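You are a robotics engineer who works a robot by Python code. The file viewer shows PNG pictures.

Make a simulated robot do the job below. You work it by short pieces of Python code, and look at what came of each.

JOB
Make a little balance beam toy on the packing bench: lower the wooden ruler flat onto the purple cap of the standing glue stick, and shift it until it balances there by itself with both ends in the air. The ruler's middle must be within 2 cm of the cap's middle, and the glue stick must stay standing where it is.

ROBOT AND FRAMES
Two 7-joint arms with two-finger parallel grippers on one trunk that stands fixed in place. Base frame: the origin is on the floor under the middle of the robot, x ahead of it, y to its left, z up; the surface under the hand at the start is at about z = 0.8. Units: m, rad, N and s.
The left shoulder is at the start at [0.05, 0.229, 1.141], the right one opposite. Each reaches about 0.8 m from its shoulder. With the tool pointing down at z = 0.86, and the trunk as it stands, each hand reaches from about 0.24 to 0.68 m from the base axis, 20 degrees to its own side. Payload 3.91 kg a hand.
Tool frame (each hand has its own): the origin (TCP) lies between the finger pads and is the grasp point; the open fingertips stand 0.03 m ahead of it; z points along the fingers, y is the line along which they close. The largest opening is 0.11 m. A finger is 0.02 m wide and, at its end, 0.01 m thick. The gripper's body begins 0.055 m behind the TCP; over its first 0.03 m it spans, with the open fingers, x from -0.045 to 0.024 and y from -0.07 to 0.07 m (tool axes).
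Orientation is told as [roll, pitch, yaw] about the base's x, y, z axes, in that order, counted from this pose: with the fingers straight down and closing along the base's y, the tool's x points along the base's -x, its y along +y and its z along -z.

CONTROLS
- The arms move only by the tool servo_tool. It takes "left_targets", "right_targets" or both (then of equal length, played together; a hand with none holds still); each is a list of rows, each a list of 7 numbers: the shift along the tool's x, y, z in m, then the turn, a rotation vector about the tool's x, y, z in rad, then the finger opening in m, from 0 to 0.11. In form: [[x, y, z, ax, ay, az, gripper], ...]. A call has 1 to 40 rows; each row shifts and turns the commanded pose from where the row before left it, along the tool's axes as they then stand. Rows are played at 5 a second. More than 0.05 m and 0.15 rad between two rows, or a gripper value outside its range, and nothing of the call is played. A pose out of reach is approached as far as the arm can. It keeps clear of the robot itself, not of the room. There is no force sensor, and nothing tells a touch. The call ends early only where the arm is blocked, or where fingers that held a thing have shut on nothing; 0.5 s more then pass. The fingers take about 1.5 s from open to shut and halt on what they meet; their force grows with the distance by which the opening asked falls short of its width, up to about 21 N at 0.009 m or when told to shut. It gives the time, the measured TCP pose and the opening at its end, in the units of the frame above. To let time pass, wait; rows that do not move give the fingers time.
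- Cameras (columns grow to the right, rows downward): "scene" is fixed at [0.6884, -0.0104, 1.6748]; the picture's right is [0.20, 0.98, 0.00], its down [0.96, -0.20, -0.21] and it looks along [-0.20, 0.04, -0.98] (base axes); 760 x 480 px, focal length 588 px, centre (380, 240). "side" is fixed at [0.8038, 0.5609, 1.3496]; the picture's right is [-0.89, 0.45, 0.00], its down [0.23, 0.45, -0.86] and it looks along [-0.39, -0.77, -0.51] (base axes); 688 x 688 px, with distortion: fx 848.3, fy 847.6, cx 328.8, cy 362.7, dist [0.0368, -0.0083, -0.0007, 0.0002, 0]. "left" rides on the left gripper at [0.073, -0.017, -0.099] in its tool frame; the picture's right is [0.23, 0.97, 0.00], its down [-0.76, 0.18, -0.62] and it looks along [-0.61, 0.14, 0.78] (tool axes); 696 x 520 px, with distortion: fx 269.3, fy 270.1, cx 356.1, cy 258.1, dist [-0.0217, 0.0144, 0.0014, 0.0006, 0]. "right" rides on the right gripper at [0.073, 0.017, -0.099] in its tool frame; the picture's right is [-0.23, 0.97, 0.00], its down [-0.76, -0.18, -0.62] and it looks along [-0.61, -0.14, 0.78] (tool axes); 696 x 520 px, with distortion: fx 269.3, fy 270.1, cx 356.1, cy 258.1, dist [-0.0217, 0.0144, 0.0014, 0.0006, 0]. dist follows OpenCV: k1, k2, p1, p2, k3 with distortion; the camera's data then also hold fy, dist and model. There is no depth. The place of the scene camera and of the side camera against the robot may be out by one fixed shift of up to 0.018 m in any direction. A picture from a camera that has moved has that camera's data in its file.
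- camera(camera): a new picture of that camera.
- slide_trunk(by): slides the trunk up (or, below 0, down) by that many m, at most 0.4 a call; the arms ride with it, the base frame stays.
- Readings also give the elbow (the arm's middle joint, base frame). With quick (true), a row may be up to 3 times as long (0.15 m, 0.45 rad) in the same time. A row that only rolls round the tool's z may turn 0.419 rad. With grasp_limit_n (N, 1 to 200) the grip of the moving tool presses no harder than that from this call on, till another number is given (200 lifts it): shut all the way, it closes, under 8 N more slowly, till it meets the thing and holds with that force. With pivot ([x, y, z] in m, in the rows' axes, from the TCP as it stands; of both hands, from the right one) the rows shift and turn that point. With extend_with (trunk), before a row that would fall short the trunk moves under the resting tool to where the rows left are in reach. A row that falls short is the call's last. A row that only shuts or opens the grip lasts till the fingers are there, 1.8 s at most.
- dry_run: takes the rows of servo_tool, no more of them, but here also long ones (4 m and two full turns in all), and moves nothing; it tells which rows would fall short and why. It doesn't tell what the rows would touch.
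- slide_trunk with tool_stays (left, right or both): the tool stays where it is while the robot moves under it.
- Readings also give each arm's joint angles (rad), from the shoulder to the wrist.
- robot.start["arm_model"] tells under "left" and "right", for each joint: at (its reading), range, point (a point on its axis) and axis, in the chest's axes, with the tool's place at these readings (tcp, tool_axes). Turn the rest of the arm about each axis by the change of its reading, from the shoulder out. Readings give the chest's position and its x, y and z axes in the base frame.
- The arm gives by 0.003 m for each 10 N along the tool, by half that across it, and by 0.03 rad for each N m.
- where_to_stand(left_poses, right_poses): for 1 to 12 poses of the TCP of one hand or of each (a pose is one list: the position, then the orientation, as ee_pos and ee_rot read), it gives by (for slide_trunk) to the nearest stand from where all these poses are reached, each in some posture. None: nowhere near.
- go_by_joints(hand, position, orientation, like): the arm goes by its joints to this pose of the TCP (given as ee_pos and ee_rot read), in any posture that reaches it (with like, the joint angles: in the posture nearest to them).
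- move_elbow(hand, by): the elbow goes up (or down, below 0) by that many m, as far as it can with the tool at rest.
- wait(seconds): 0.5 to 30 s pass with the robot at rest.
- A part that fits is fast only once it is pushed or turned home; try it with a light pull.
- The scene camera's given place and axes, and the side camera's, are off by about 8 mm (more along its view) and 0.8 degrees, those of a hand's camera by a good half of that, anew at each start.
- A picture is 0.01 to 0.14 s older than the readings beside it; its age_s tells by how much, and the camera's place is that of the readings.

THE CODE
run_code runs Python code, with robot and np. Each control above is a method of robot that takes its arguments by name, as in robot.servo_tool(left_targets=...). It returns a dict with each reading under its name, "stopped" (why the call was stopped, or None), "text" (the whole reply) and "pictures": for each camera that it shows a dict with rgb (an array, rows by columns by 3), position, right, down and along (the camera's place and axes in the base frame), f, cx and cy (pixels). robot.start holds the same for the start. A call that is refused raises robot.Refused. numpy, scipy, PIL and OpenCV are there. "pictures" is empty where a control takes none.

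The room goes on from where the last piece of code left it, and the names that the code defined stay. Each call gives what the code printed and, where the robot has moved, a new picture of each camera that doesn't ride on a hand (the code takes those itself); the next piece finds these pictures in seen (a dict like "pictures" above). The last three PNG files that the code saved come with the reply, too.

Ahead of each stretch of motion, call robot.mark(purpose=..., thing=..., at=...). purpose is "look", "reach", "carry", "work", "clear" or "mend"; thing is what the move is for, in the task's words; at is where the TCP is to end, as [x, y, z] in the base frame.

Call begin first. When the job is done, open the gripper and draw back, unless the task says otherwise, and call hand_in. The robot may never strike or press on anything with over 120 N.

Request:
begin()

```text
The code runs in /workdir/runs/start0.
t: 0.0
left_ee_pos: [0.3789, 0.1721, 1.1072]
left_ee_rot: [0.0, 0.0, -0.002]
left_width: 0.1099
left_joint angles: [2.222, 0.791, -1.824, 1.977, 2.07, -1.602, 1.136]
left_elbow: [0.2358, 0.4347, 1.2797]
right_ee_pos: [0.4521, -0.1626, 1.1368]
right_ee_rot: [0.0, -0.001, -0.001]
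right_width: 0.1102
right_joint angles: [1.909, 0.644, -1.443, 1.627, -1.269, 1.878, -2.091]
right_elbow: [0.2939, -0.3996, 1.2286]
trunk travel left (down, up): [-0.361, 0.142]
chest position: [-0.0, 0.0016, 1.1411]
chest axes: [[1.0, 0.0, 0.0], [0.0, 1.0, 0.0], [0.0, 0.0, 1.0]]
at 0 s; pictures: scene, side
```

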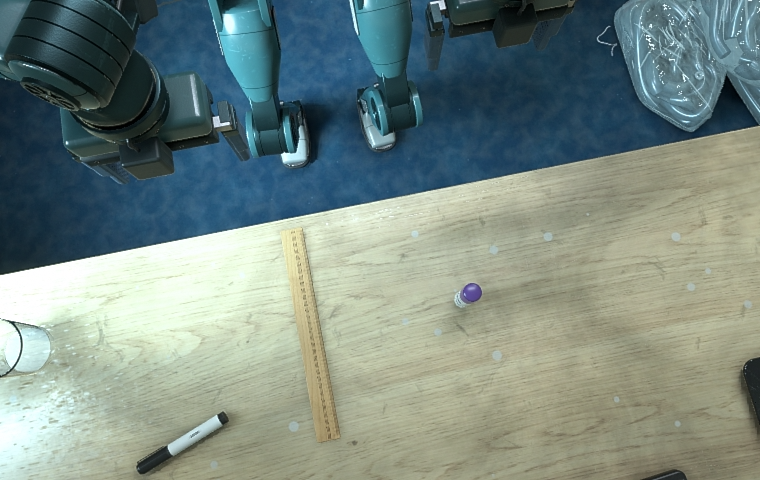

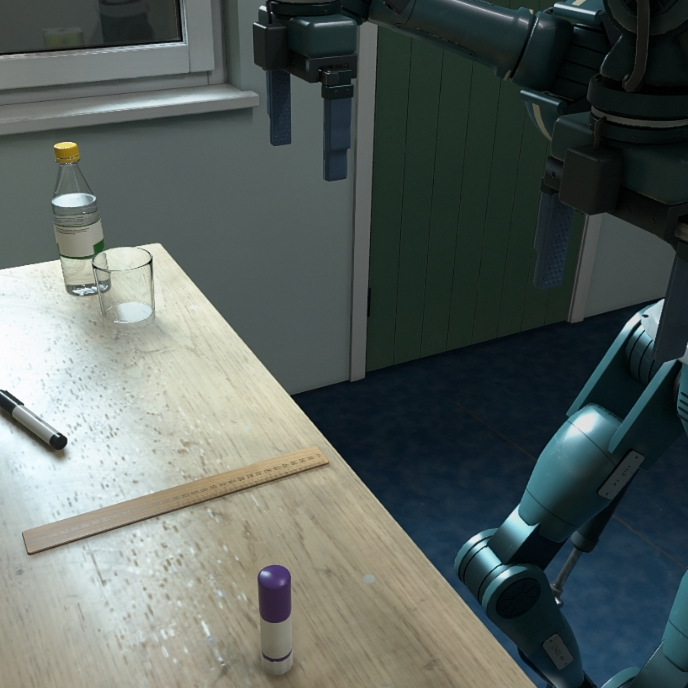

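```python
import cv2, json
from PIL import Image
S=robot.start
print(S.keys())
print(S['text'])
P0={}
for c in ['scene','side','left','right']:
    r=robot.camera(camera=c)
    P0[c]=r['pictures'][c]
    print(c,{k:v for k,v in P0[c].items() if k!='rgb'})
def crop(p,box,s,name):
    im=Image.fromarray(p['rgb']).crop(box)
    im=im.resize((int(im.width*s),int(im.height*s)),Image.BICUBIC)
    im.save(name)
Image.fromarray(np.hstack([P0['left']['rgb'],P0['right']['rgb']])).save('hands.png')
crop(P0['scene'],(260,210,510,460),4,'a.png')
crop(P0['side'],(0,420,360,688),3,'b.png')
print(S['arm_model'])
```

```text
dict_keys(['stopped', 'text', 't', 'left_ee_pos', 'left_ee_rot', 'left_width', 'left_joint angles', 'left_elbow', 'right_ee_pos', 'right_ee_rot', 'right_width', 'right_joint angles', 'right_elbow', 'trunk travel left (down, up)', 'chest position', 'chest axes', 'pictures', 'arm_model'])
t: 0.0
left_ee_pos: [0.3789, 0.1721, 1.1072]
left_ee_rot: [0.0, 0.0, -0.002]
left_width: 0.1099
left_joint angles: [2.222, 0.791, -1.824, 1.977, 2.07, -1.602, 1.136]
left_elbow: [0.2358, 0.4347, 1.2797]
right_ee_pos: [0.4521, -0.1626, 1.1368]
right_ee_rot: [0.0, -0.001, -0.001]
right_width: 0.1102
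right_joint angles: [1.909, 0.644, -1.443, 1.627, -1.269, 1.878, -2.091]
right_elbow: [0.2939, -0.3996, 1.2286]
trunk travel left (down, up): [-0.361, 0.142]
chest position: [-0.0, 0.0016, 1.1411]
chest axes: [[1.0, 0.0, 0.0], [0.0, 1.0, 0.0], [0.0, 0.0, 1.0]]
scene {'position': array([ 0.6884, -0.0104,  1.6748]), 'right': array([0.1997, 0.9798, 0.    ]), 'down': array([ 0.9585, -0.1954, -0.2075]), 'along': array([-0.2033,  0.0415, -0.9782]), 'f': 588.0, 'cx': 380.0, 'cy': 240.0, 'age_s': 0.048}
side {'position': array([0.8038, 0.5609, 1.3496]), 'right': array([-0.8918,  0.4523,  0.    ]), 'down': array([ 0.2303,  0.4541, -0.8607]), 'along': array([-0.3893, -0.7676, -0.5092]), 'f': 848.3, 'cx': 328.8, 'cy': 362.7, 'fy': 847.6, 'dist': array([ 0.0368, -0.0083, -0.0007,  0.0002,  0.    ]), 'model': 'radial', 'age_s': 0.093}
left {'position': array([0.3065, 0.1543, 1.2041]), 'right': array([-0.2284,  0.9736,  0.    ]), 'down': array([0.7615, 0.1787, 0.6232]), 'along': array([ 0.6067,  0.1423, -0.7821]), 'f': 269.3, 'cx': 356.1, 'cy': 258.1, 'fy': 270.1, 'dist': array([-0.0217,  0.0144,  0.0014,  0.0006,  0.    ]), 'model': 'radial', 'age_s': 0.044}
right {'position': array([ 0.378 , -0.1463,  1.2349]), 'right': array([2.296e-01, 9.733e-01, 7.000e-04]), 'down': array([ 0.7613, -0.1801,  0.6229]), 'along': array([ 0.6064, -0.1425, -0.7823]), 'f': 269.3, 'cx': 356.1, 'cy': 258.1, 'fy': 270.1, 'dist': array([-0.0217,  0.0144,  0.0014,  0.0006,  0.    ]), 'model': 'radial', 'age_s': 0.041}
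{'left': {'at': [2.22268, 0.79081, -1.82387, 1.97659, 2.06979, -1.60308, 1.13551], 'range': [[-1.15192, 2.96706], [-0.40143, 2.56563], [-2.56563, 2.56563], [0.03491, 2.51327], [-2.86234, 2.86234], [-2.00713, 2.00713], [-3.00197, 3.00197]], 'point': [[0.05, 0.1646, 0.0], [0.05, 0.229, 0.0], [0.102, 0.2951, 0.0397], [0.2373, 0.4358, 0.1366], [0.2936, 0.3565, 0.1493], [0.3796, 0.1716, 0.1559], [0.3796, 0.1716, 0.1009]], 'axis': [[0.0, -1.0, 0.0], [-0.6067, 0.0, 0.795], [-0.5591, -0.7109, -0.4267], [0.4458, 0.1761, -0.8776], [-0.4216, 0.9062, -0.0323], [-0.9067, -0.4218, 0.0], [0.0, 0.0, 1.0]], 'slides': [False, False, False, False, False, False, False], 'tcp': [0.3796, 0.1716, -0.0341], 'tool_axes': [[-1.0, -0.0002, 0.0], [-0.0002, 1.0, 0.0], [0.0, 0.0, -1.0]]}, 'right': {'at': [1.91026, 0.64368, -1.44286, 1.62752, -1.26833, 1.87797, -2.0916], 'range': [[-1.15192, 2.96706], [-0.40143, 2.56563], [-2.56563, 2.56563], [0.03491, 2.51327], [-2.86234, 2.86234], [-2.00713, 2.00713], [-3.00197, 3.00197]], 'point': [[0.05, -0.1646, 0.0], [0.05, -0.229, 0.0], [0.1201, -0.2848, 0.0248], [0.2942, -0.3992, 0.0889], [0.3555, -0.331, 0.1237], [0.4524, -0.1625, 0.1854], [0.4525, -0.1624, 0.1304]], 'axis': [[0.0, -1.0, 0.0], [0.3329, 0.0, -0.943], [0.7542, -0.6002, 0.2663], [-0.4024, -0.102, 0.9098], [0.4753, 0.8261, 0.3028], [-0.8667, 0.4987, -0.0001], [0.0004, 0.0005, -1.0]], 'slides': [False, False, False, False, False, False, False], 'tcp': [0.4525, -0.1624, -0.0046], 'tool_axes': [[-1.0, 0.0013, -0.0004], [0.0013, 1.0, 0.0005], [0.0004, 0.0005, -1.0]]}}
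at 0 s; pictures: hands.png, a.png, b.png
```

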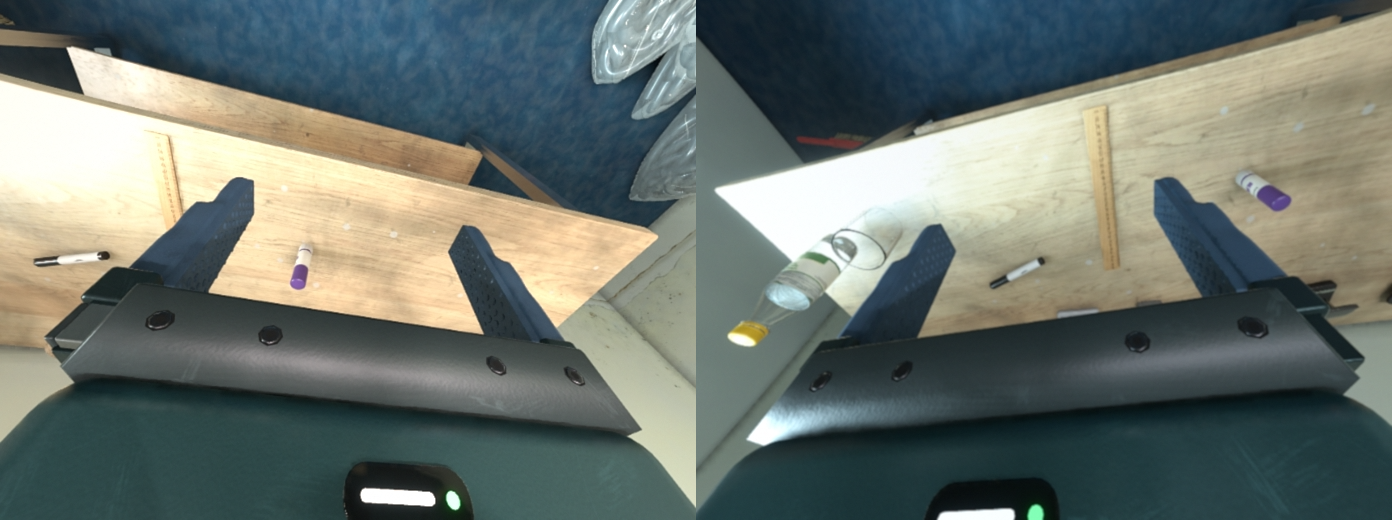

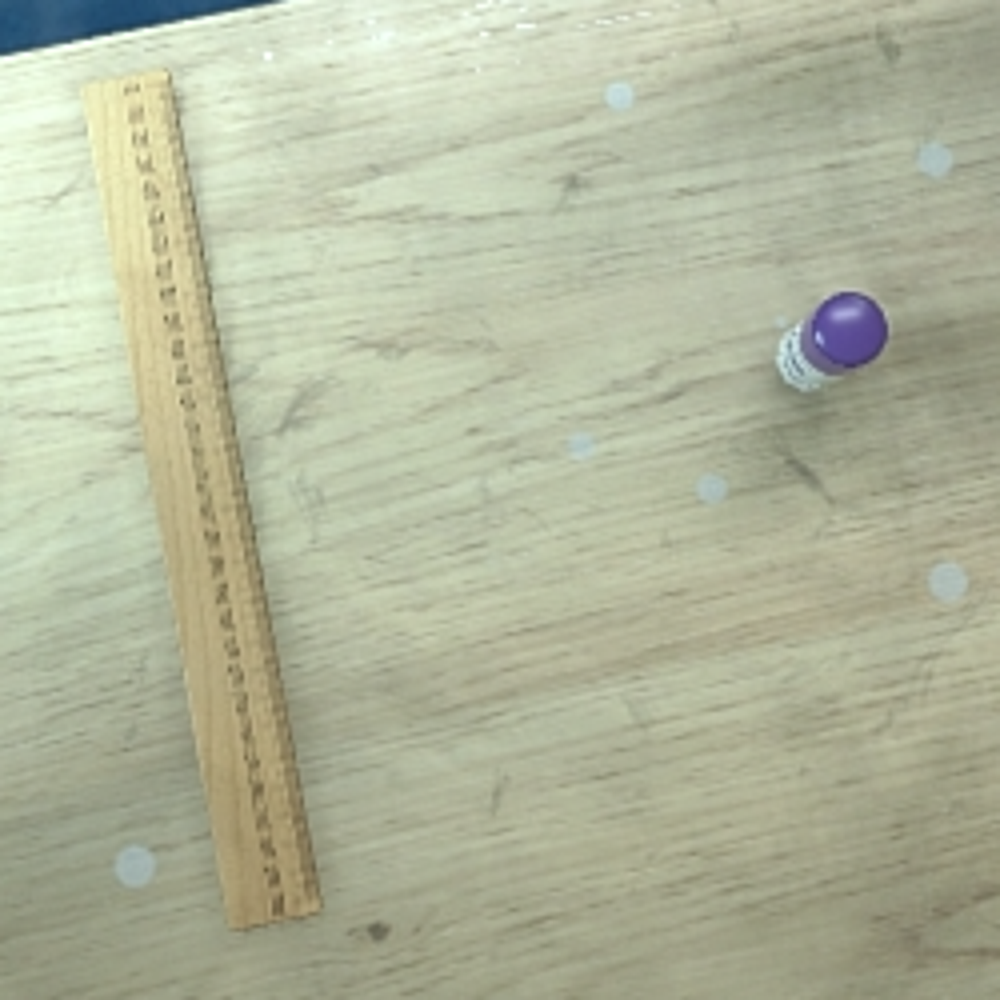

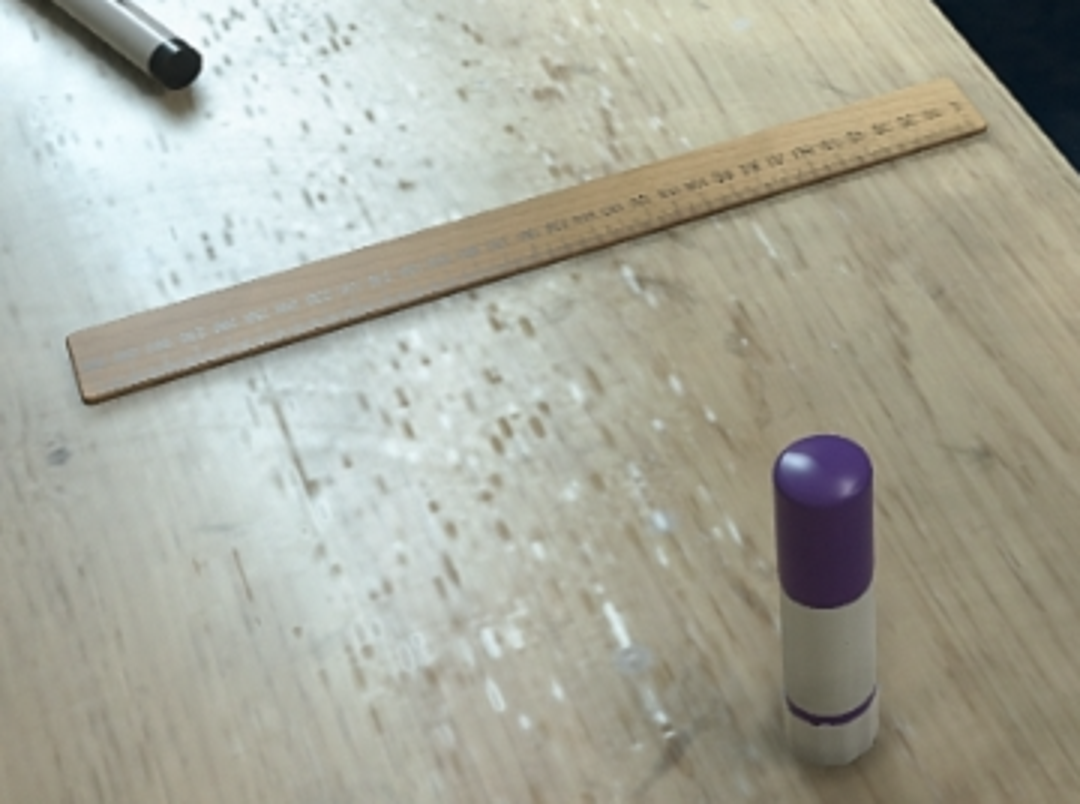

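```python
crop(P0['left'],(130,110,430,310),4,'a.png')
crop(P0['right'],(370,80,690,290),4,'b.png')
crop(P0['side'],(230,550,330,688),7,'c.png')
```

```text
at 0 s; pictures: a.png, b.png, c.png
```

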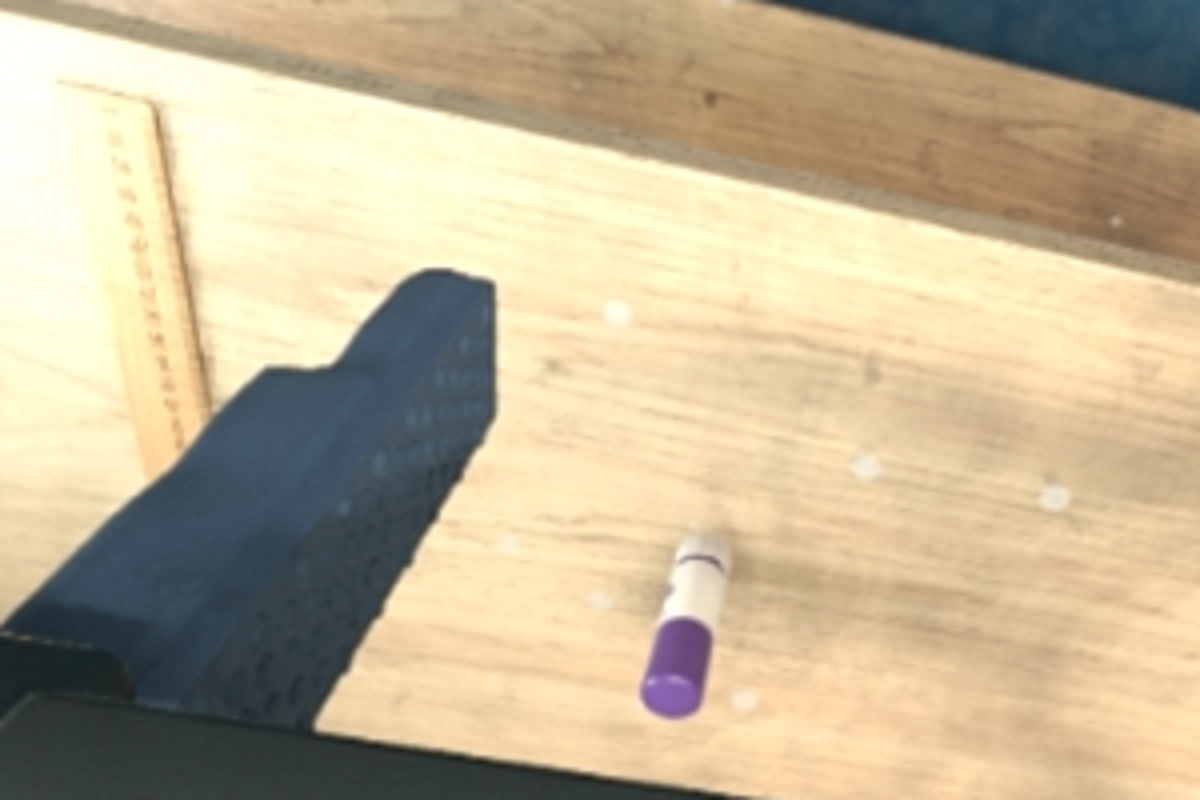

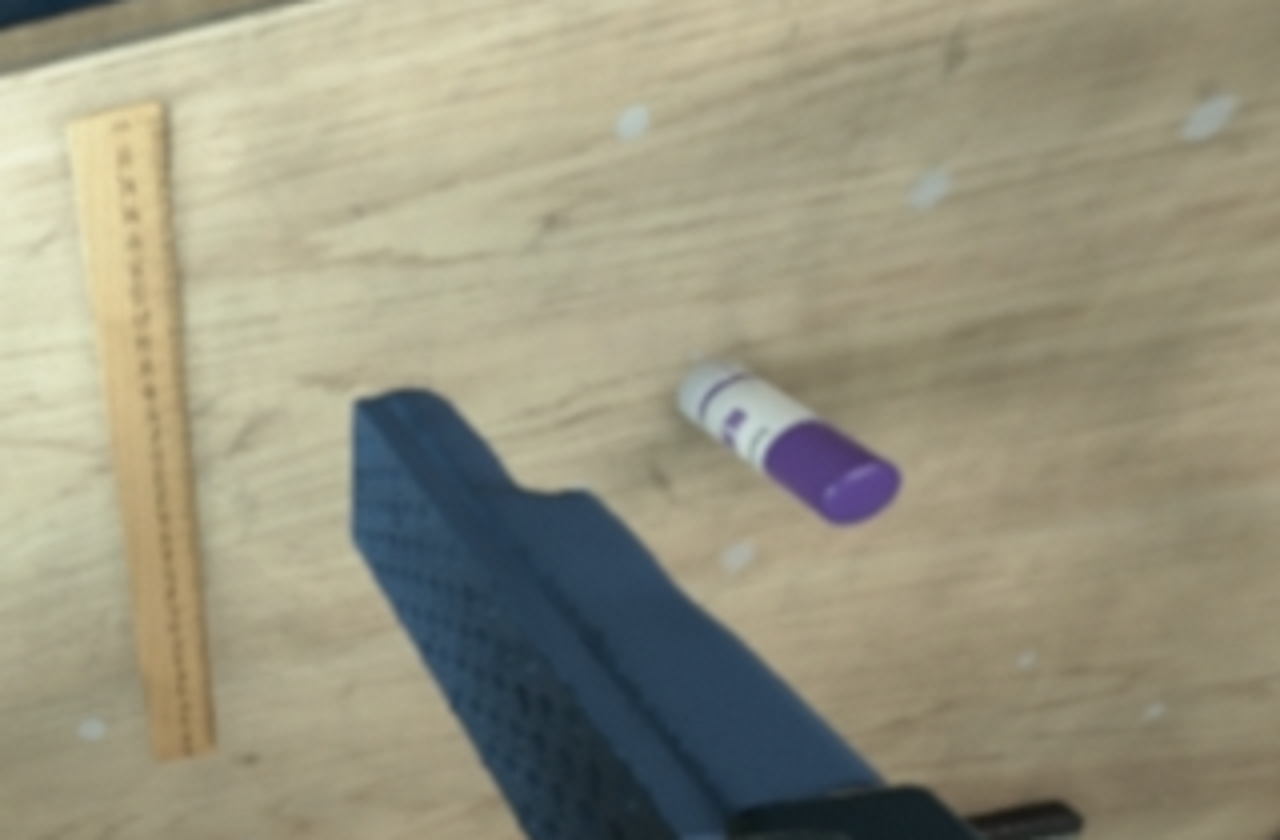

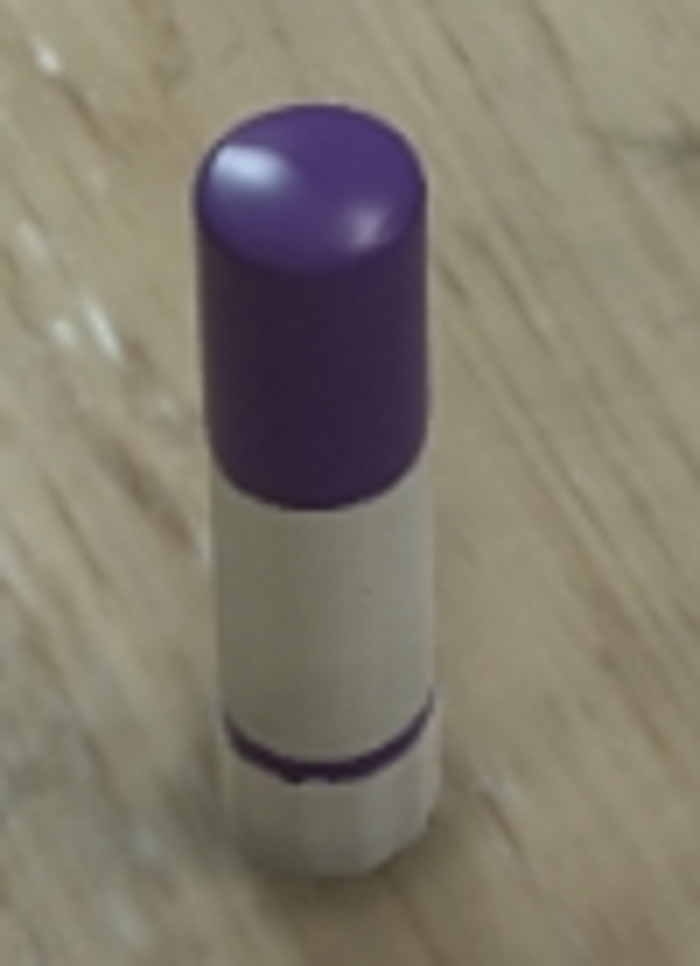

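```python
from scipy.spatial.transform import Rotation as Rot
from scipy.optimize import least_squares
def camR(p):
    R=np.stack([p['right'],p['down'],p['along']],1)
    u,s,vt=np.linalg.svd(R); return u@vt
def corr(p,d=None):
    R=camR(p); C=np.array(p['position'],float)
    if d is not None:
        C=C+R@d[:3]; R=R@Rot.from_rotvec(d[3:6]).as_matrix()
    return C,R
def proj(p,X,d=None):
    C,R=corr(p,d); X=np.atleast_2d(X)
    q=(X-C)@R; x=q[:,0]/q[:,2]; y=q[:,1]/q[:,2]
    if 'dist' in p:
        k1,k2,p1,p2,k3=p['dist']; r2=x*x+y*y; g=1+k1*r2+k2*r2**2+k3*r2**3
        x,y=x*g+2*p1*x*y+p2*(r2+2*x*x), y*g+p1*(r2+2*y*y)+2*p2*x*y
    return np.stack([p['f']*x+p['cx'],p.get('fy',p['f'])*y+p['cy']],1)
def ray(p,uv,d=None):
    C,R=corr(p,d)
    K=np.array([[p['f'],0,p['cx']],[0,p.get('fy',p['f']),p['cy']],[0,0,1]])
    n=cv2.undistortPointsIter(np.array(uv,float).reshape(-1,1,2),K,np.array(p.get('dist',np.zeros(5)),float),None,None,(3,100,1e-10)).reshape(-1,2) if hasattr(cv2,'undistortPointsIter') else cv2.undistortPoints(np.array(uv,float).reshape(-1,1,2),K,np.array(p.get('dist',np.zeros(5)),float)).reshape(-1,2)
    v=np.c_[n,np.ones(len(n))]@R.T
    return C,v/np.linalg.norm(v,axis=1,keepdims=True)
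def onz(p,uv,z,d=None):
    C,v=ray(p,uv,d); return C+v*((z-C[2])/v[:,2])[:,None]
sc=lambda x,y:(260+x/4,210+y/4)
sd=lambda x,y:(x/3,420+y/3)
lf=lambda x,y:(130+x/4,110+y/4)
rt=lambda x,y:(370+x/4,80+y/4)
obs={
 'rA':{'scene':sc(81,84),'side':sd(949,77),'right':rt(66,123),'left':lf(58,82)},
 'rB':{'scene':sc(168,69),'side':sd(988,124),'right':rt(161,101),'left':lf(153,101)},
 'rC':{'scene':sc(323,909),'side':sd(84,400),'right':rt(215,749)},
 'rD':{'scene':sc(231,930),'side':sd(66,334),'right':rt(156,761)},
 'cap':{'scene':sc(850,330),'side':(230+311/7,550+185/7),'right':rt(862,494),'left':lf(671,695)},
 'd1':{'scene':sc(619,96),'right':rt(632,122),'left':lf(617,313),'side':(369,579.5)},
 'd2':{'scene':sc(935,159),'right':rt(930,189),'left':lf(866,466)},
 'd3':{'scene':(548,237),'right':rt(1210,117),'left':lf(1054,497)},
 'd4':{'scene':sc(581,446),'left':lf(509,544),'side':sd(632,659)},
 'd5':{'scene':sc(712,488),'left':lf(600,600)},
 'd6':{'scene':sc(948,582),'left':lf(745,700),'right':rt(737,556)},
 'd7':{'scene':sc(135,866),'right':rt(92,729)},
 'k1':{'scene':sc(378,931),'right':rt(248,759),'side':sd(59,456)},
}
def tri(o,D={}):
    A=np.zeros((3,3));b=np.zeros(3)
    for c,uv in o.items():
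        C,v=ray(P0[c],uv,D.get(c)); M=np.eye(3)-np.outer(v[0],v[0]);A+=M;b+=M@C
    return np.linalg.solve(A,b)
np.set_printoptions(precision=4,suppress=True,linewidth=150)
for k,o in obs.items():
    X=tri(o); print(k,X,{c:(proj(P0[c],X)[0]-uv).round(1) for c,uv in o.items()})
cams=['scene','side','left','right']; names=list(obs)
def res(x):
    D={c:x[6*i:6*i+6] for i,c in enumerate(cams)}
    zt=x[24]; X=x[25:].reshape(-1,3); r=[]
    for k,Xk in zip(names,X):
        for c,uv in obs[k].items(): r+=list((proj(P0[c],Xk,D[c])[0]-uv)/0.4)
        if k[0] in 'dk': r.append((Xk[2]-zt)/0.0001)
        if k[0]=='r': r.append((Xk[2]-zt-0.003)/0.001)
    for c in cams:
        s=(0.01,0.01) if c in('scene','side') else (0.003,0.006)
        r+=list(D[c][:3]/s[0])+list(D[c][3:]/s[1])
    return np.array(r)
x0=np.r_[np.zeros(24),0.8,np.concatenate([tri(obs[k]) for k in names])]
sol=least_squares(res,x0); x=sol.x
cov=np.linalg.inv(sol.jac.T@sol.jac); sg=np.sqrt(np.diag(cov))
D0={c:x[6*i:6*i+6] for i,c in enumerate(cams)}
print(D0,sol.cost,x[24],sg[24])
X0=dict(zip(names,x[25:].reshape(-1,3)))
for k,s in zip(names,sg[25:].reshape(-1,3)): print(k,X0[k],s)
print(np.linalg.norm(X0['rA']-X0['rB']),np.linalg.norm(X0['rC']-X0['rD']),np.linalg.norm(X0['rA']-X0['rD']),np.linalg.norm(X0['rC']-X0['rB']))
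print(sum(X0[k] for k in ['rA','rB','rC','rD'])/4)
```

```text
rA [ 0.4658 -0.1207  0.7931] {'scene': array([0.5, 3.2]), 'side': array([ 6.3, -0.2]), 'right': array([-0. ,  2.9]), 'left': array([-2.1, -1.8])}
rB [ 0.466  -0.0871  0.7943] {'scene': array([0.2, 2.7]), 'side': array([ 7.1, -0.2]), 'right': array([-0.9,  2.9]), 'left': array([-1. , -0.5])}
rC [ 0.7804 -0.089   0.7936] {'scene': array([-1.8,  3.2]), 'side': array([6.3, 1.1]), 'right': array([0.8, 0.7])}
rD [ 0.7805 -0.1216  0.7947] {'scene': array([-1.3,  2.9]), 'side': array([5.7, 0.9]), 'right': array([0.6, 0.7])}
cap [0.6246 0.1302 0.8892] {'scene': array([0.8, 3.1]), 'side': array([ 7.5, -0.6]), 'right': array([-0.8,  0.4]), 'left': array([-1. ,  0.2])}
d1 [0.5114 0.0811 0.7924] {'scene': array([0.6, 3.1]), 'right': array([-1.6,  2. ]), 'left': array([-0.8, -0.2]), 'side': array([ 8.4, -1.3])}
d2 [0.5565 0.194  0.797 ] {'scene': array([0.6, 0.6]), 'right': array([ 1. , -0.9]), 'left': array([-0.8, -0.3])}
d3 [0.5536 0.28   0.7975] {'scene': array([0.7, 0.4]), 'right': array([ 1. , -1.2]), 'left': array([-0.9,  0.1])}
d4 [0.6499 0.041  0.7644] {'scene': array([ 2.6, 11.2]), 'left': array([ 4.3, -4.3]), 'side': array([  8. , -16.2])}
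d5 [0.6596 0.0841 0.7978] {'scene': array([0.8, 0.1]), 'left': array([-0.6, -0.3])}
d6 [0.7117 0.1608 0.7956] {'scene': array([0.5, 1.3]), 'left': array([-1.1, -0.6]), 'right': array([ 1.6, -0.7])}
d7 [ 0.7491 -0.1511  0.7927] {'scene': array([-1.3,  0.6]), 'right': array([ 0.9, -0.4])}
k1 [ 0.792  -0.0712  0.7918] {'scene': array([-1.7,  3.3]), 'right': array([1. , 0.2]), 'side': array([5.4, 0.4])}
{'scene': array([-0.0492, -0.0337, -0.0087, -0.0503,  0.078 ,  0.0138]), 'side': array([ 0.0055, -0.0369, -0.0154, -0.0669,  0.0029,  0.0023]), 'left': array([-0.0024,  0.0004, -0.0034, -0.0098,  0.0485,  0.0211]), 'right': array([ 0.0078, -0.002 ,  0.0085,  0.0022,  0.007 ,  0.009 ])} 2077.8331026796145 0.7687427297601513 0.005210579857018819
rA [ 0.4724 -0.1045  0.7699] [0.0026 0.0028 0.0053]
rB [ 0.4726 -0.0709  0.772 ] [0.0026 0.0026 0.0053]
rC [ 0.7941 -0.079   0.7767] [0.0046 0.003  0.0052]
rD [ 0.7938 -0.1127  0.7759] [0.0046 0.0031 0.0052]
cap [0.6316 0.1439 0.8841] [0.0033 0.0027 0.0041]
d1 [0.5187 0.099  0.7691] [0.0027 0.0026 0.0052]
d2 [0.574  0.2234 0.7688] [0.0031 0.0033 0.0052]
d3 [0.5727 0.3169 0.7687] [0.0032 0.004  0.0052]
d4 [0.6653 0.0737 0.768 ] [0.0036 0.0027 0.0052]
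d5 [0.6808 0.1045 0.7688] [0.0038 0.0028 0.0052]
d6 [0.7372 0.1865 0.7687] [0.0042 0.0032 0.0052]
d7 [ 0.7669 -0.1427  0.7688] [0.0044 0.0032 0.0052]
k1 [ 0.8064 -0.0637  0.769 ] [0.0047 0.0029 0.0052]
0.03367601889945755 0.03364994041786763 0.3214951912990203 0.3216125818851392
[ 0.6332 -0.0918  0.7736]
at 0 s; pictures: none, as the robot has not moved
```

```python
obs['d5']['side']=obs['d4'].pop('side')
x0=np.r_[np.zeros(24),0.8,np.concatenate([tri(obs[k]) for k in names])]
sol=least_squares(res,x0); x=sol.x
cov=np.linalg.inv(sol.jac.T@sol.jac); sg=np.sqrt(np.diag(cov))
D0={c:x[6*i:6*i+6] for i,c in enumerate(cams)}
print(D0,sol.cost,x[24],sg[24])
X0=dict(zip(names,x[25:].reshape(-1,3)))
for k,s in zip(names,sg[25:].reshape(-1,3)): print(k,X0[k],s,{c:(proj(P0[c],X0[k],D0[c])[0]-uv).round(1) for c,uv in obs[k].items()})
print(np.linalg.norm(X0['rA']-X0['rB']),np.linalg.norm(X0['rC']-X0['rD']),np.linalg.norm(X0['rA']-X0['rD']),np.linalg.norm(X0['rC']-X0['rB']))
print(sum(X0[k] for k in ['rA','rB','rC','rD'])/4)
R0=np.diag([-1.,1,-1])
def toolR(rpy): return Rot.from_euler('xyz',rpy).as_matrix()@R0
for pose in [[0.623,-0.105,0.83,0,0,0],[0.625,0.13,0.92,0,0,0],[0.625,0.13,0.92,0,0,0.5],[0.625,0.13,1.0,0,0,0.5],[0.57,0.1,0.92,0,0,0.5]]:
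    print(pose,robot.where_to_stand(right_poses=[pose])['text'])
    print('  L',robot.where_to_stand(left_poses=[pose])['text'])
# finger tips in the right hand picture
p=P0['right']; T=np.array(S['right_ee_pos']); Rt=toolR(S['right_ee_rot'])
for sy in(-1,1):
  for sx in (-1,1):
    Xf=T+Rt@np.array([sx*.01,sy*.055,.03]); print(sx,sy,proj(p,Xf),proj(P0['side'],Xf,D0['side']),proj(P0['scene'],Xf,D0['scene']))
crop(P0['right'],(130,150,600,370),3,'a.png')
crop(P0['side'],(240,0,380,200),5,'b.png')
crop(P0['scene'],(50,60,270,200),5,'c.png')
```

```text
{'scene': array([-0.005 , -0.005 , -0.0011, -0.0074,  0.0051,  0.0045]), 'side': array([ 0.0027, -0.0068, -0.0055, -0.0027,  0.0066, -0.0072]), 'left': array([-0.    ,  0.0013, -0.0016,  0.0053, -0.0051,  0.0031]), 'right': array([ 0.0003, -0.0014,  0.0028, -0.0051,  0.0036, -0.0068])} 16.57977113241949 0.7940478618009176 0.004957378033646895
rA [ 0.4633 -0.1201  0.7968] [0.0025 0.0028 0.005 ] {'scene': array([0.4, 0.4]), 'side': array([-0.1,  0. ]), 'right': array([ 0.4, -0.1]), 'left': array([-0.5, -0.4])}
rB [ 0.4634 -0.0872  0.7976] [0.0025 0.0026 0.005 ] {'scene': array([-0.2, -0.2]), 'side': array([0.3, 0.1]), 'right': array([-0.5, -0.1]), 'left': array([0.2, 0.6])}
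rC [ 0.7778 -0.0884  0.7966] [0.0044 0.0029 0.005 ] {'scene': array([-0.3,  0.2]), 'side': array([0.2, 0.1]), 'right': array([0.3, 0.5])}
rD [ 0.7777 -0.1212  0.7972] [0.0044 0.0031 0.005 ] {'scene': array([ 0.1, -0.2]), 'side': array([-0. ,  0.1]), 'right': array([-0.2,  0.2])}
cap [0.6216 0.1288 0.8907] [0.0032 0.0026 0.0041] {'scene': array([ 0.2, -0.3]), 'side': array([-0.,  0.]), 'right': array([-0.2,  0.1]), 'left': array([-0.1,  0. ])}
d1 [0.5088 0.0805 0.794 ] [0.0026 0.0025 0.005 ] {'scene': array([0.1, 0.1]), 'right': array([-0.1,  0.1]), 'left': array([ 0.3, -0.1]), 'side': array([-0. , -0.2])}
d2 [0.5574 0.1932 0.794 ] [0.003 0.003 0.005] {'scene': array([-0. ,  0.1]), 'right': array([-0. , -0.1]), 'left': array([0. , 0.1])}
d3 [0.5546 0.2799 0.794 ] [0.003  0.0036 0.005 ] {'scene': array([ 0.1, -0.3]), 'right': array([-0.1,  0.1]), 'left': array([-0.1,  0.2])}
d4 [0.6362 0.0375 0.7941] [0.0034 0.0026 0.005 ] {'scene': array([-0. ,  0.2]), 'left': array([ 0.1, -0.2])}
d5 [0.6611 0.0815 0.7941] [0.0035 0.0026 0.005 ] {'scene': array([-0.2,  0.1]), 'left': array([ 0.2, -0.1]), 'side': array([0. , 0.1])}
d6 [0.7124 0.1594 0.794 ] [0.004 0.003 0.005] {'scene': array([0. , 0.1]), 'left': array([-0.2, -0.1]), 'right': array([ 0.1, -0. ])}
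d7 [ 0.7497 -0.1514  0.7941] [0.0042 0.0032 0.005 ] {'scene': array([0.1, 0.1]), 'right': array([-0.1, -0.2])}
k1 [ 0.7891 -0.0706  0.794 ] [0.0045 0.0029 0.005 ] {'scene': array([-0.2, -0.2]), 'right': array([ 0.5, -0.3]), 'side': array([-0.3, -0.2])}
0.0329326324147779 0.03277355488240025 0.3144405681471399 0.3144425226915752
[ 0.6205 -0.1042  0.7971]
[0.623, -0.105, 0.83, 0, 0, 0] by: None
  L by: None
[0.625, 0.13, 0.92, 0, 0, 0] by: None
  L by: None
[0.625, 0.13, 0.92, 0, 0, 0.5] by: None
  L by: None
[0.625, 0.13, 1.0, 0, 0, 0.5] by: None
  L by: None
[0.57, 0.1, 0.92, 0, 0, 0.5] by: None
  L by: 0.0
-1 -1 [[272.5453 253.2247]] [[275.0907 145.7712]] [[135.3779 183.5472]]
1 -1 [[257.6662 225.3682]] [[293.0783 143.3626]] [[132.9632 165.0069]]
-1 1 [[460.9084 216.3027]] [[324.006  177.8864]] [[243.385  162.4515]]
1 1 [[461.0991 181.9198]] [[343.4168 174.8797]] [[240.2853 144.2008]]
at 0 s; pictures: scene, side, a.png, b.png, c.png
```

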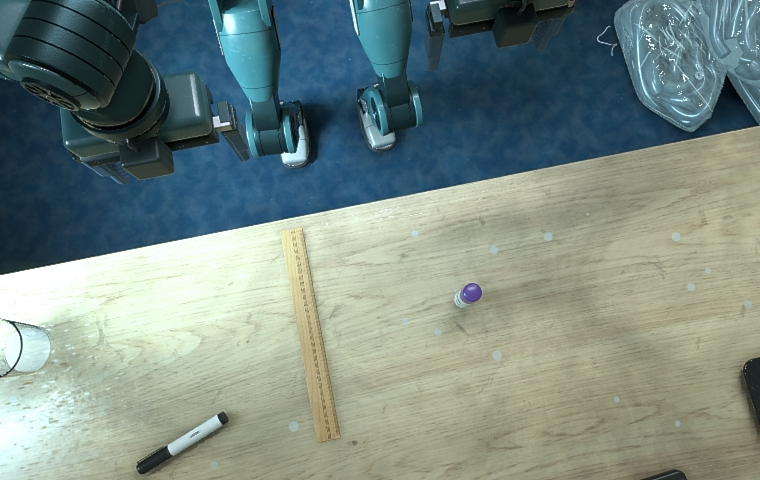

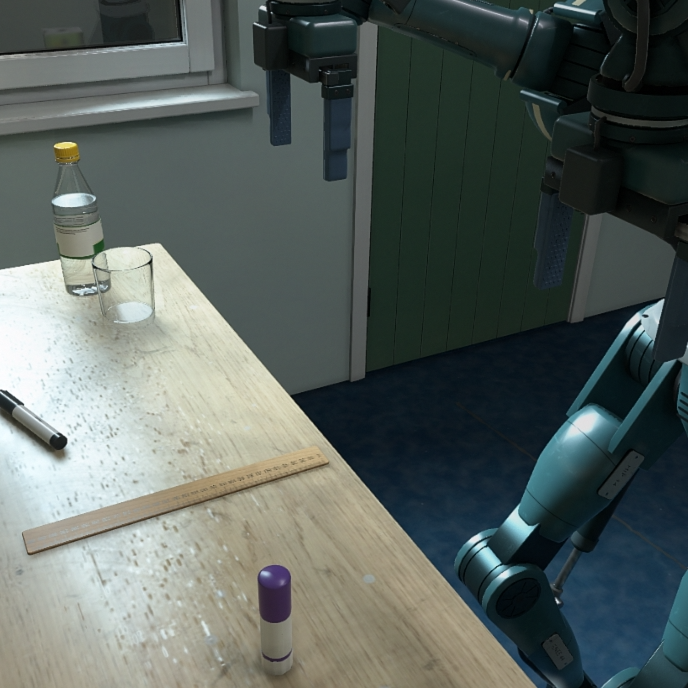

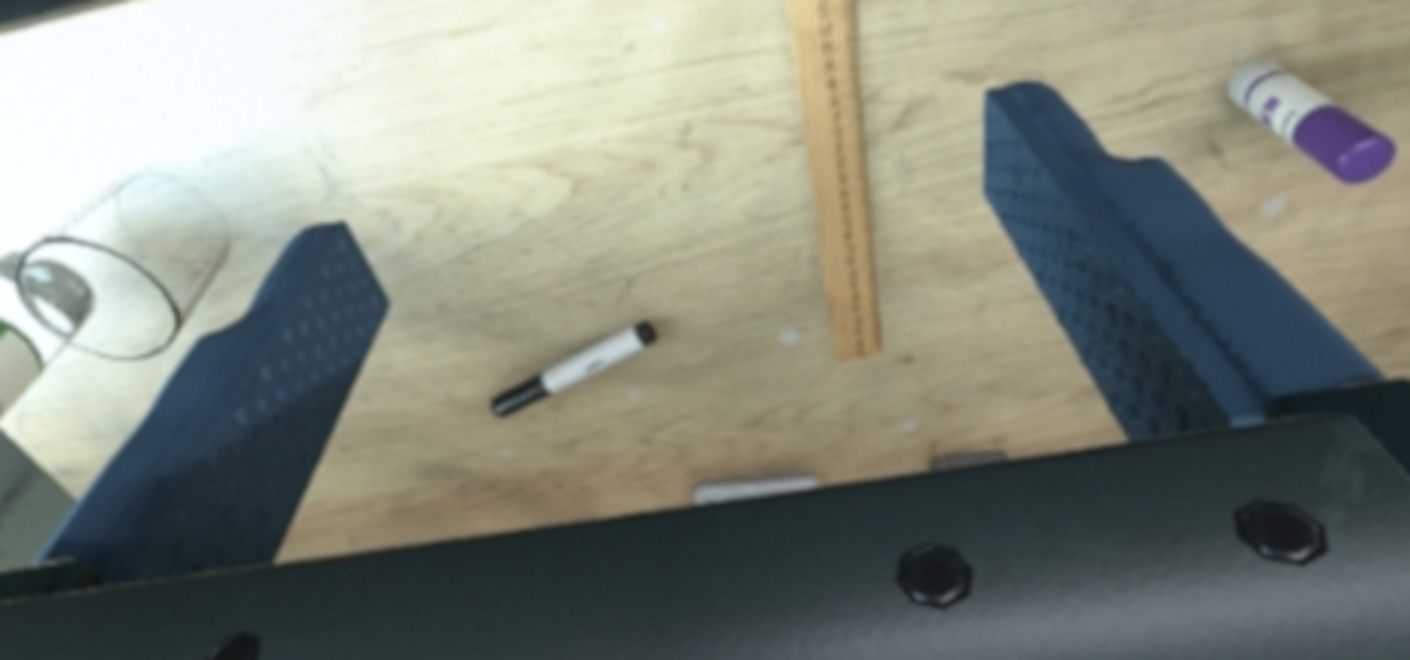

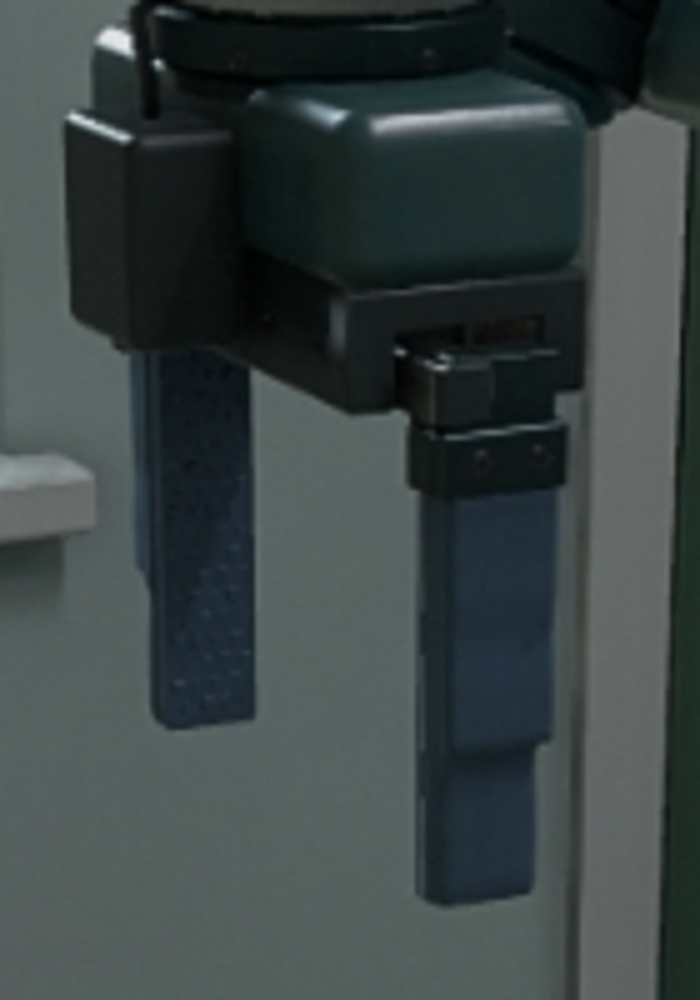

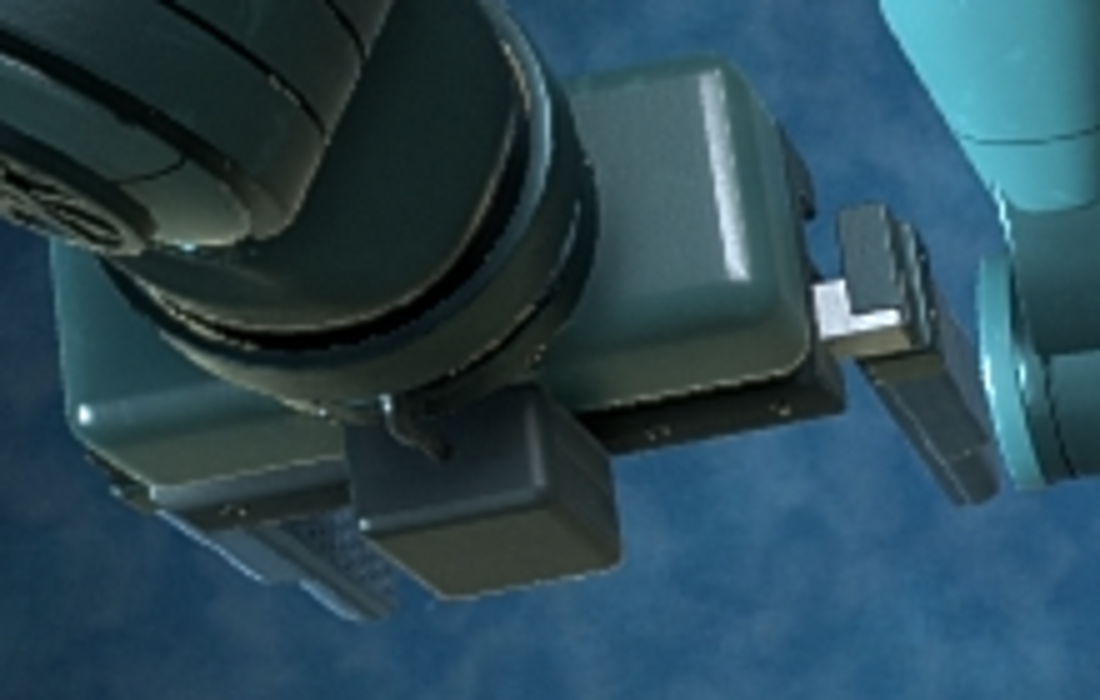

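```python
def rows_from(p0,R_0,poses):
    rows=[];p=np.array(p0,float);R=R_0
    for q,Rq,w in poses:
        rows.append([*map(float,R.T@(np.array(q)-p)),*map(float,Rot.from_matrix(R.T@Rq).as_rotvec()),float(w)])
        p=np.array(q,float);R=Rq
    return rows
cap=X0['cap']; mid=sum(X0[k] for k in ['rA','rB','rC','rD'])/4
for d in (0.08,0.09,0.10,0.11,0.12):
    for yaw in (0.55,):
        g=np.array([mid[0]-d,mid[1],0.825]); t=np.array([cap[0]-d*np.cos(yaw),cap[1]-d*np.sin(yaw),0.921])
        poses=[(g+[0,0,0.04],toolR([0,0,0]),0.06),(g,toolR([0,0,0]),0.06),(g+[0,0,0.12],toolR([0,0,0]),0.06),(t+[0,0,0.03],toolR([0,0,yaw]),0.06),(t,toolR([0,0,yaw]),0.06)]
        r=robot.dry_run(right_targets=rows_from(S['right_ee_pos'],toolR(S['right_ee_rot']),poses))
        print(d,yaw,g,t,'\n',r['text'],'\n',robot.where_to_stand(right_poses=[[*map(float,g),0,0,0],[*map(float,t),0,0,yaw]])['text'])
```

```text
0.08 0.55 [ 0.5405 -0.1042  0.825 ] [0.5534 0.0869 0.921 ] 
 every row is in reach 
 by: None
0.09 0.55 [ 0.5305 -0.1042  0.825 ] [0.5448 0.0817 0.921 ] 
 every row is in reach 
 by: None
0.1 0.55 [ 0.5205 -0.1042  0.825 ] [0.5363 0.0765 0.921 ] 
 every row is in reach 
 by: -0.1
0.11 0.55 [ 0.5105 -0.1042  0.825 ] [0.5278 0.0713 0.921 ] 
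 every row is in reach 
 by: 0.0
0.12 0.55 [ 0.5005 -0.1042  0.825 ] [0.5193 0.066  0.921 ] 
 every row is in reach 
 by: 0.0
at 0 s; pictures: scene, side
```

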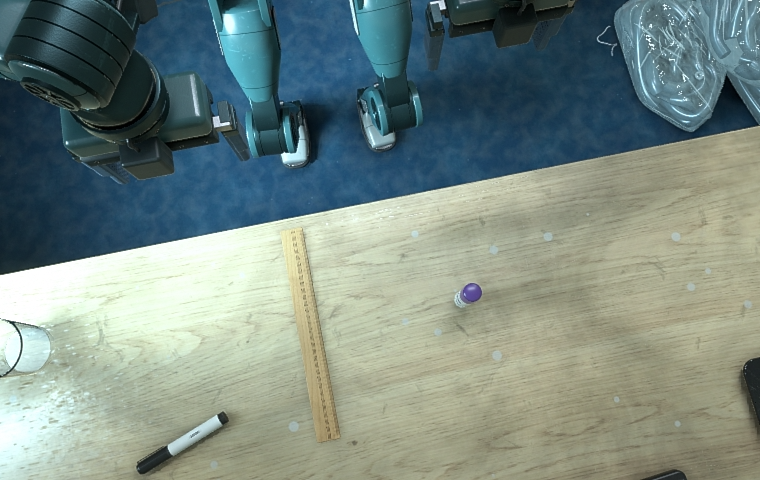

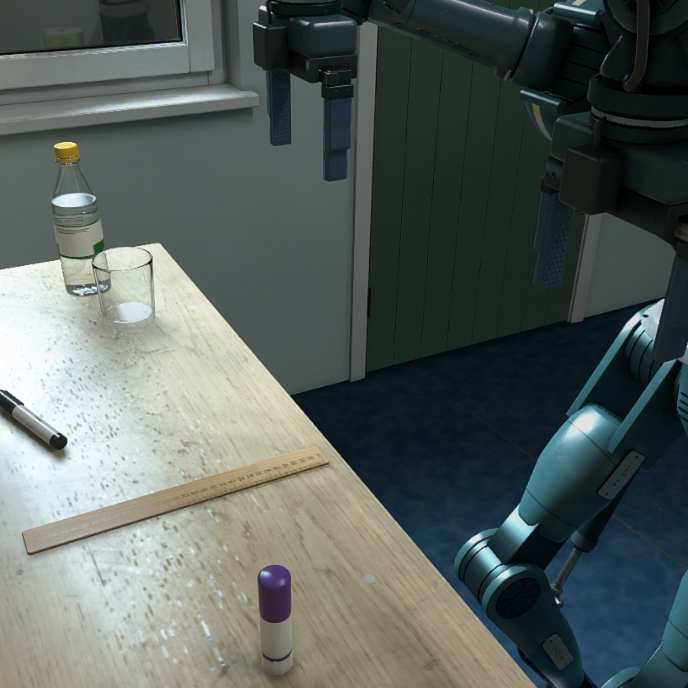

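```python
cmd={'p':np.array(S['right_ee_pos'],float),'R':toolR(S['right_ee_rot']),'w':0.11}
def play(poses,**kw):
    rows=rows_from(cmd['p'],cmd['R'],poses)
    r=robot.servo_tool(right_targets=rows,**kw)
    cmd.update(p=np.array(poses[-1][0],float),R=poses[-1][1],w=poses[-1][2])
    print(r['text']); return r
ss=lambda t:(lambda u:u*u*(3-2*u))(np.clip(t,0,1))
def slerp(Ra,Rb,s): return Ra@Rot.from_rotvec(s*Rot.from_matrix(Ra.T@Rb).as_rotvec()).as_matrix()
def snap():
    out={}
    for c in ['scene','side','left','right']:
        r=robot.camera(camera=c); out[c]=r['pictures'][c]
    return out
g=np.array([0.520,-0.1042,0.858])
robot.mark(purpose='reach',thing='wooden ruler',at=[0.520,-0.104,0.825])
n=11;p0=cmd['p'].copy();poses=[]
for i in range(1,n+1):
    t=i/n; q=p0.copy(); q[:2]+=(g-p0)[:2]*ss(t*1.15); q[2]+=(g-p0)[2]*ss(t)
    poses.append((q,slerp(cmd['R'],toolR([0,0,-0.003]),ss(t)),0.11-0.055*min(1,t*1.3)))
r1=play(poses)
P1=snap()
print({k:v for k,v in P1['right'].items() if k!='rgb'});print({k:v for k,v in P1['left'].items() if k!='rgb'})
crop(P1['right'],(0,0,696,400),2,'a.png')
crop(P1['side'],(190,330,370,520),5,'b.png')
crop(P1['left'],(80,60,430,330),3,'c.png')
```

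```text
t: 2.6
left_ee_pos: [0.3789, 0.1721, 1.1072]
left_ee_rot: [0.0, 0.0, -0.002]
left_width: 0.1099
left_joint angles: [2.224, 0.791, -1.824, 1.976, 2.07, -1.604, 1.134]
left_elbow: [0.2376, 0.4367, 1.2747]
right_ee_pos: [0.521, -0.1035, 0.855]
right_ee_rot: [0.0, -0.001, -0.001]
right_width: 0.0552
right_joint angles: [1.506, 0.405, -1.782, 1.377, -1.585, 1.328, -2.161]
right_elbow: [0.3428, -0.3323, 1.1184]
right joints allow a turn about the tool's z of: [5.061, -0.698]
trunk travel left (down, up): [-0.361, 0.142]
chest position: [0.0001, 0.0016, 1.1406]
chest axes: [[1.0, 0.0, -0.0001], [0.0, 1.0, -0.0001], [0.0001, 0.0001, 1.0]]
{'position': array([ 0.4474, -0.0851,  0.9533]), 'right': array([0.2284, 0.9736, 0.0007]), 'down': array([ 0.7627, -0.1793,  0.6215]), 'along': array([ 0.6052, -0.1413, -0.7834]), 'f': 269.3, 'cx': 356.1, 'cy': 258.1, 'fy': 270.1, 'dist': array([-0.0217,  0.0144,  0.0014,  0.0006,  0.    ]), 'model': 'radial', 'age_s': 0.029}
{'position': array([0.3066, 0.1543, 1.2041]), 'right': array([-0.2284,  0.9736, -0.0001]), 'down': array([0.7614, 0.1787, 0.6233]), 'along': array([ 0.6068,  0.1423, -0.782 ]), 'f': 269.3, 'cx': 356.1, 'cy': 258.1, 'fy': 270.1, 'dist': array([-0.0217,  0.0144,  0.0014,  0.0006,  0.    ]), 'model': 'radial', 'age_s': 0.032}
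at 3 s; pictures: scene, side, a.png, b.png, c.png
```

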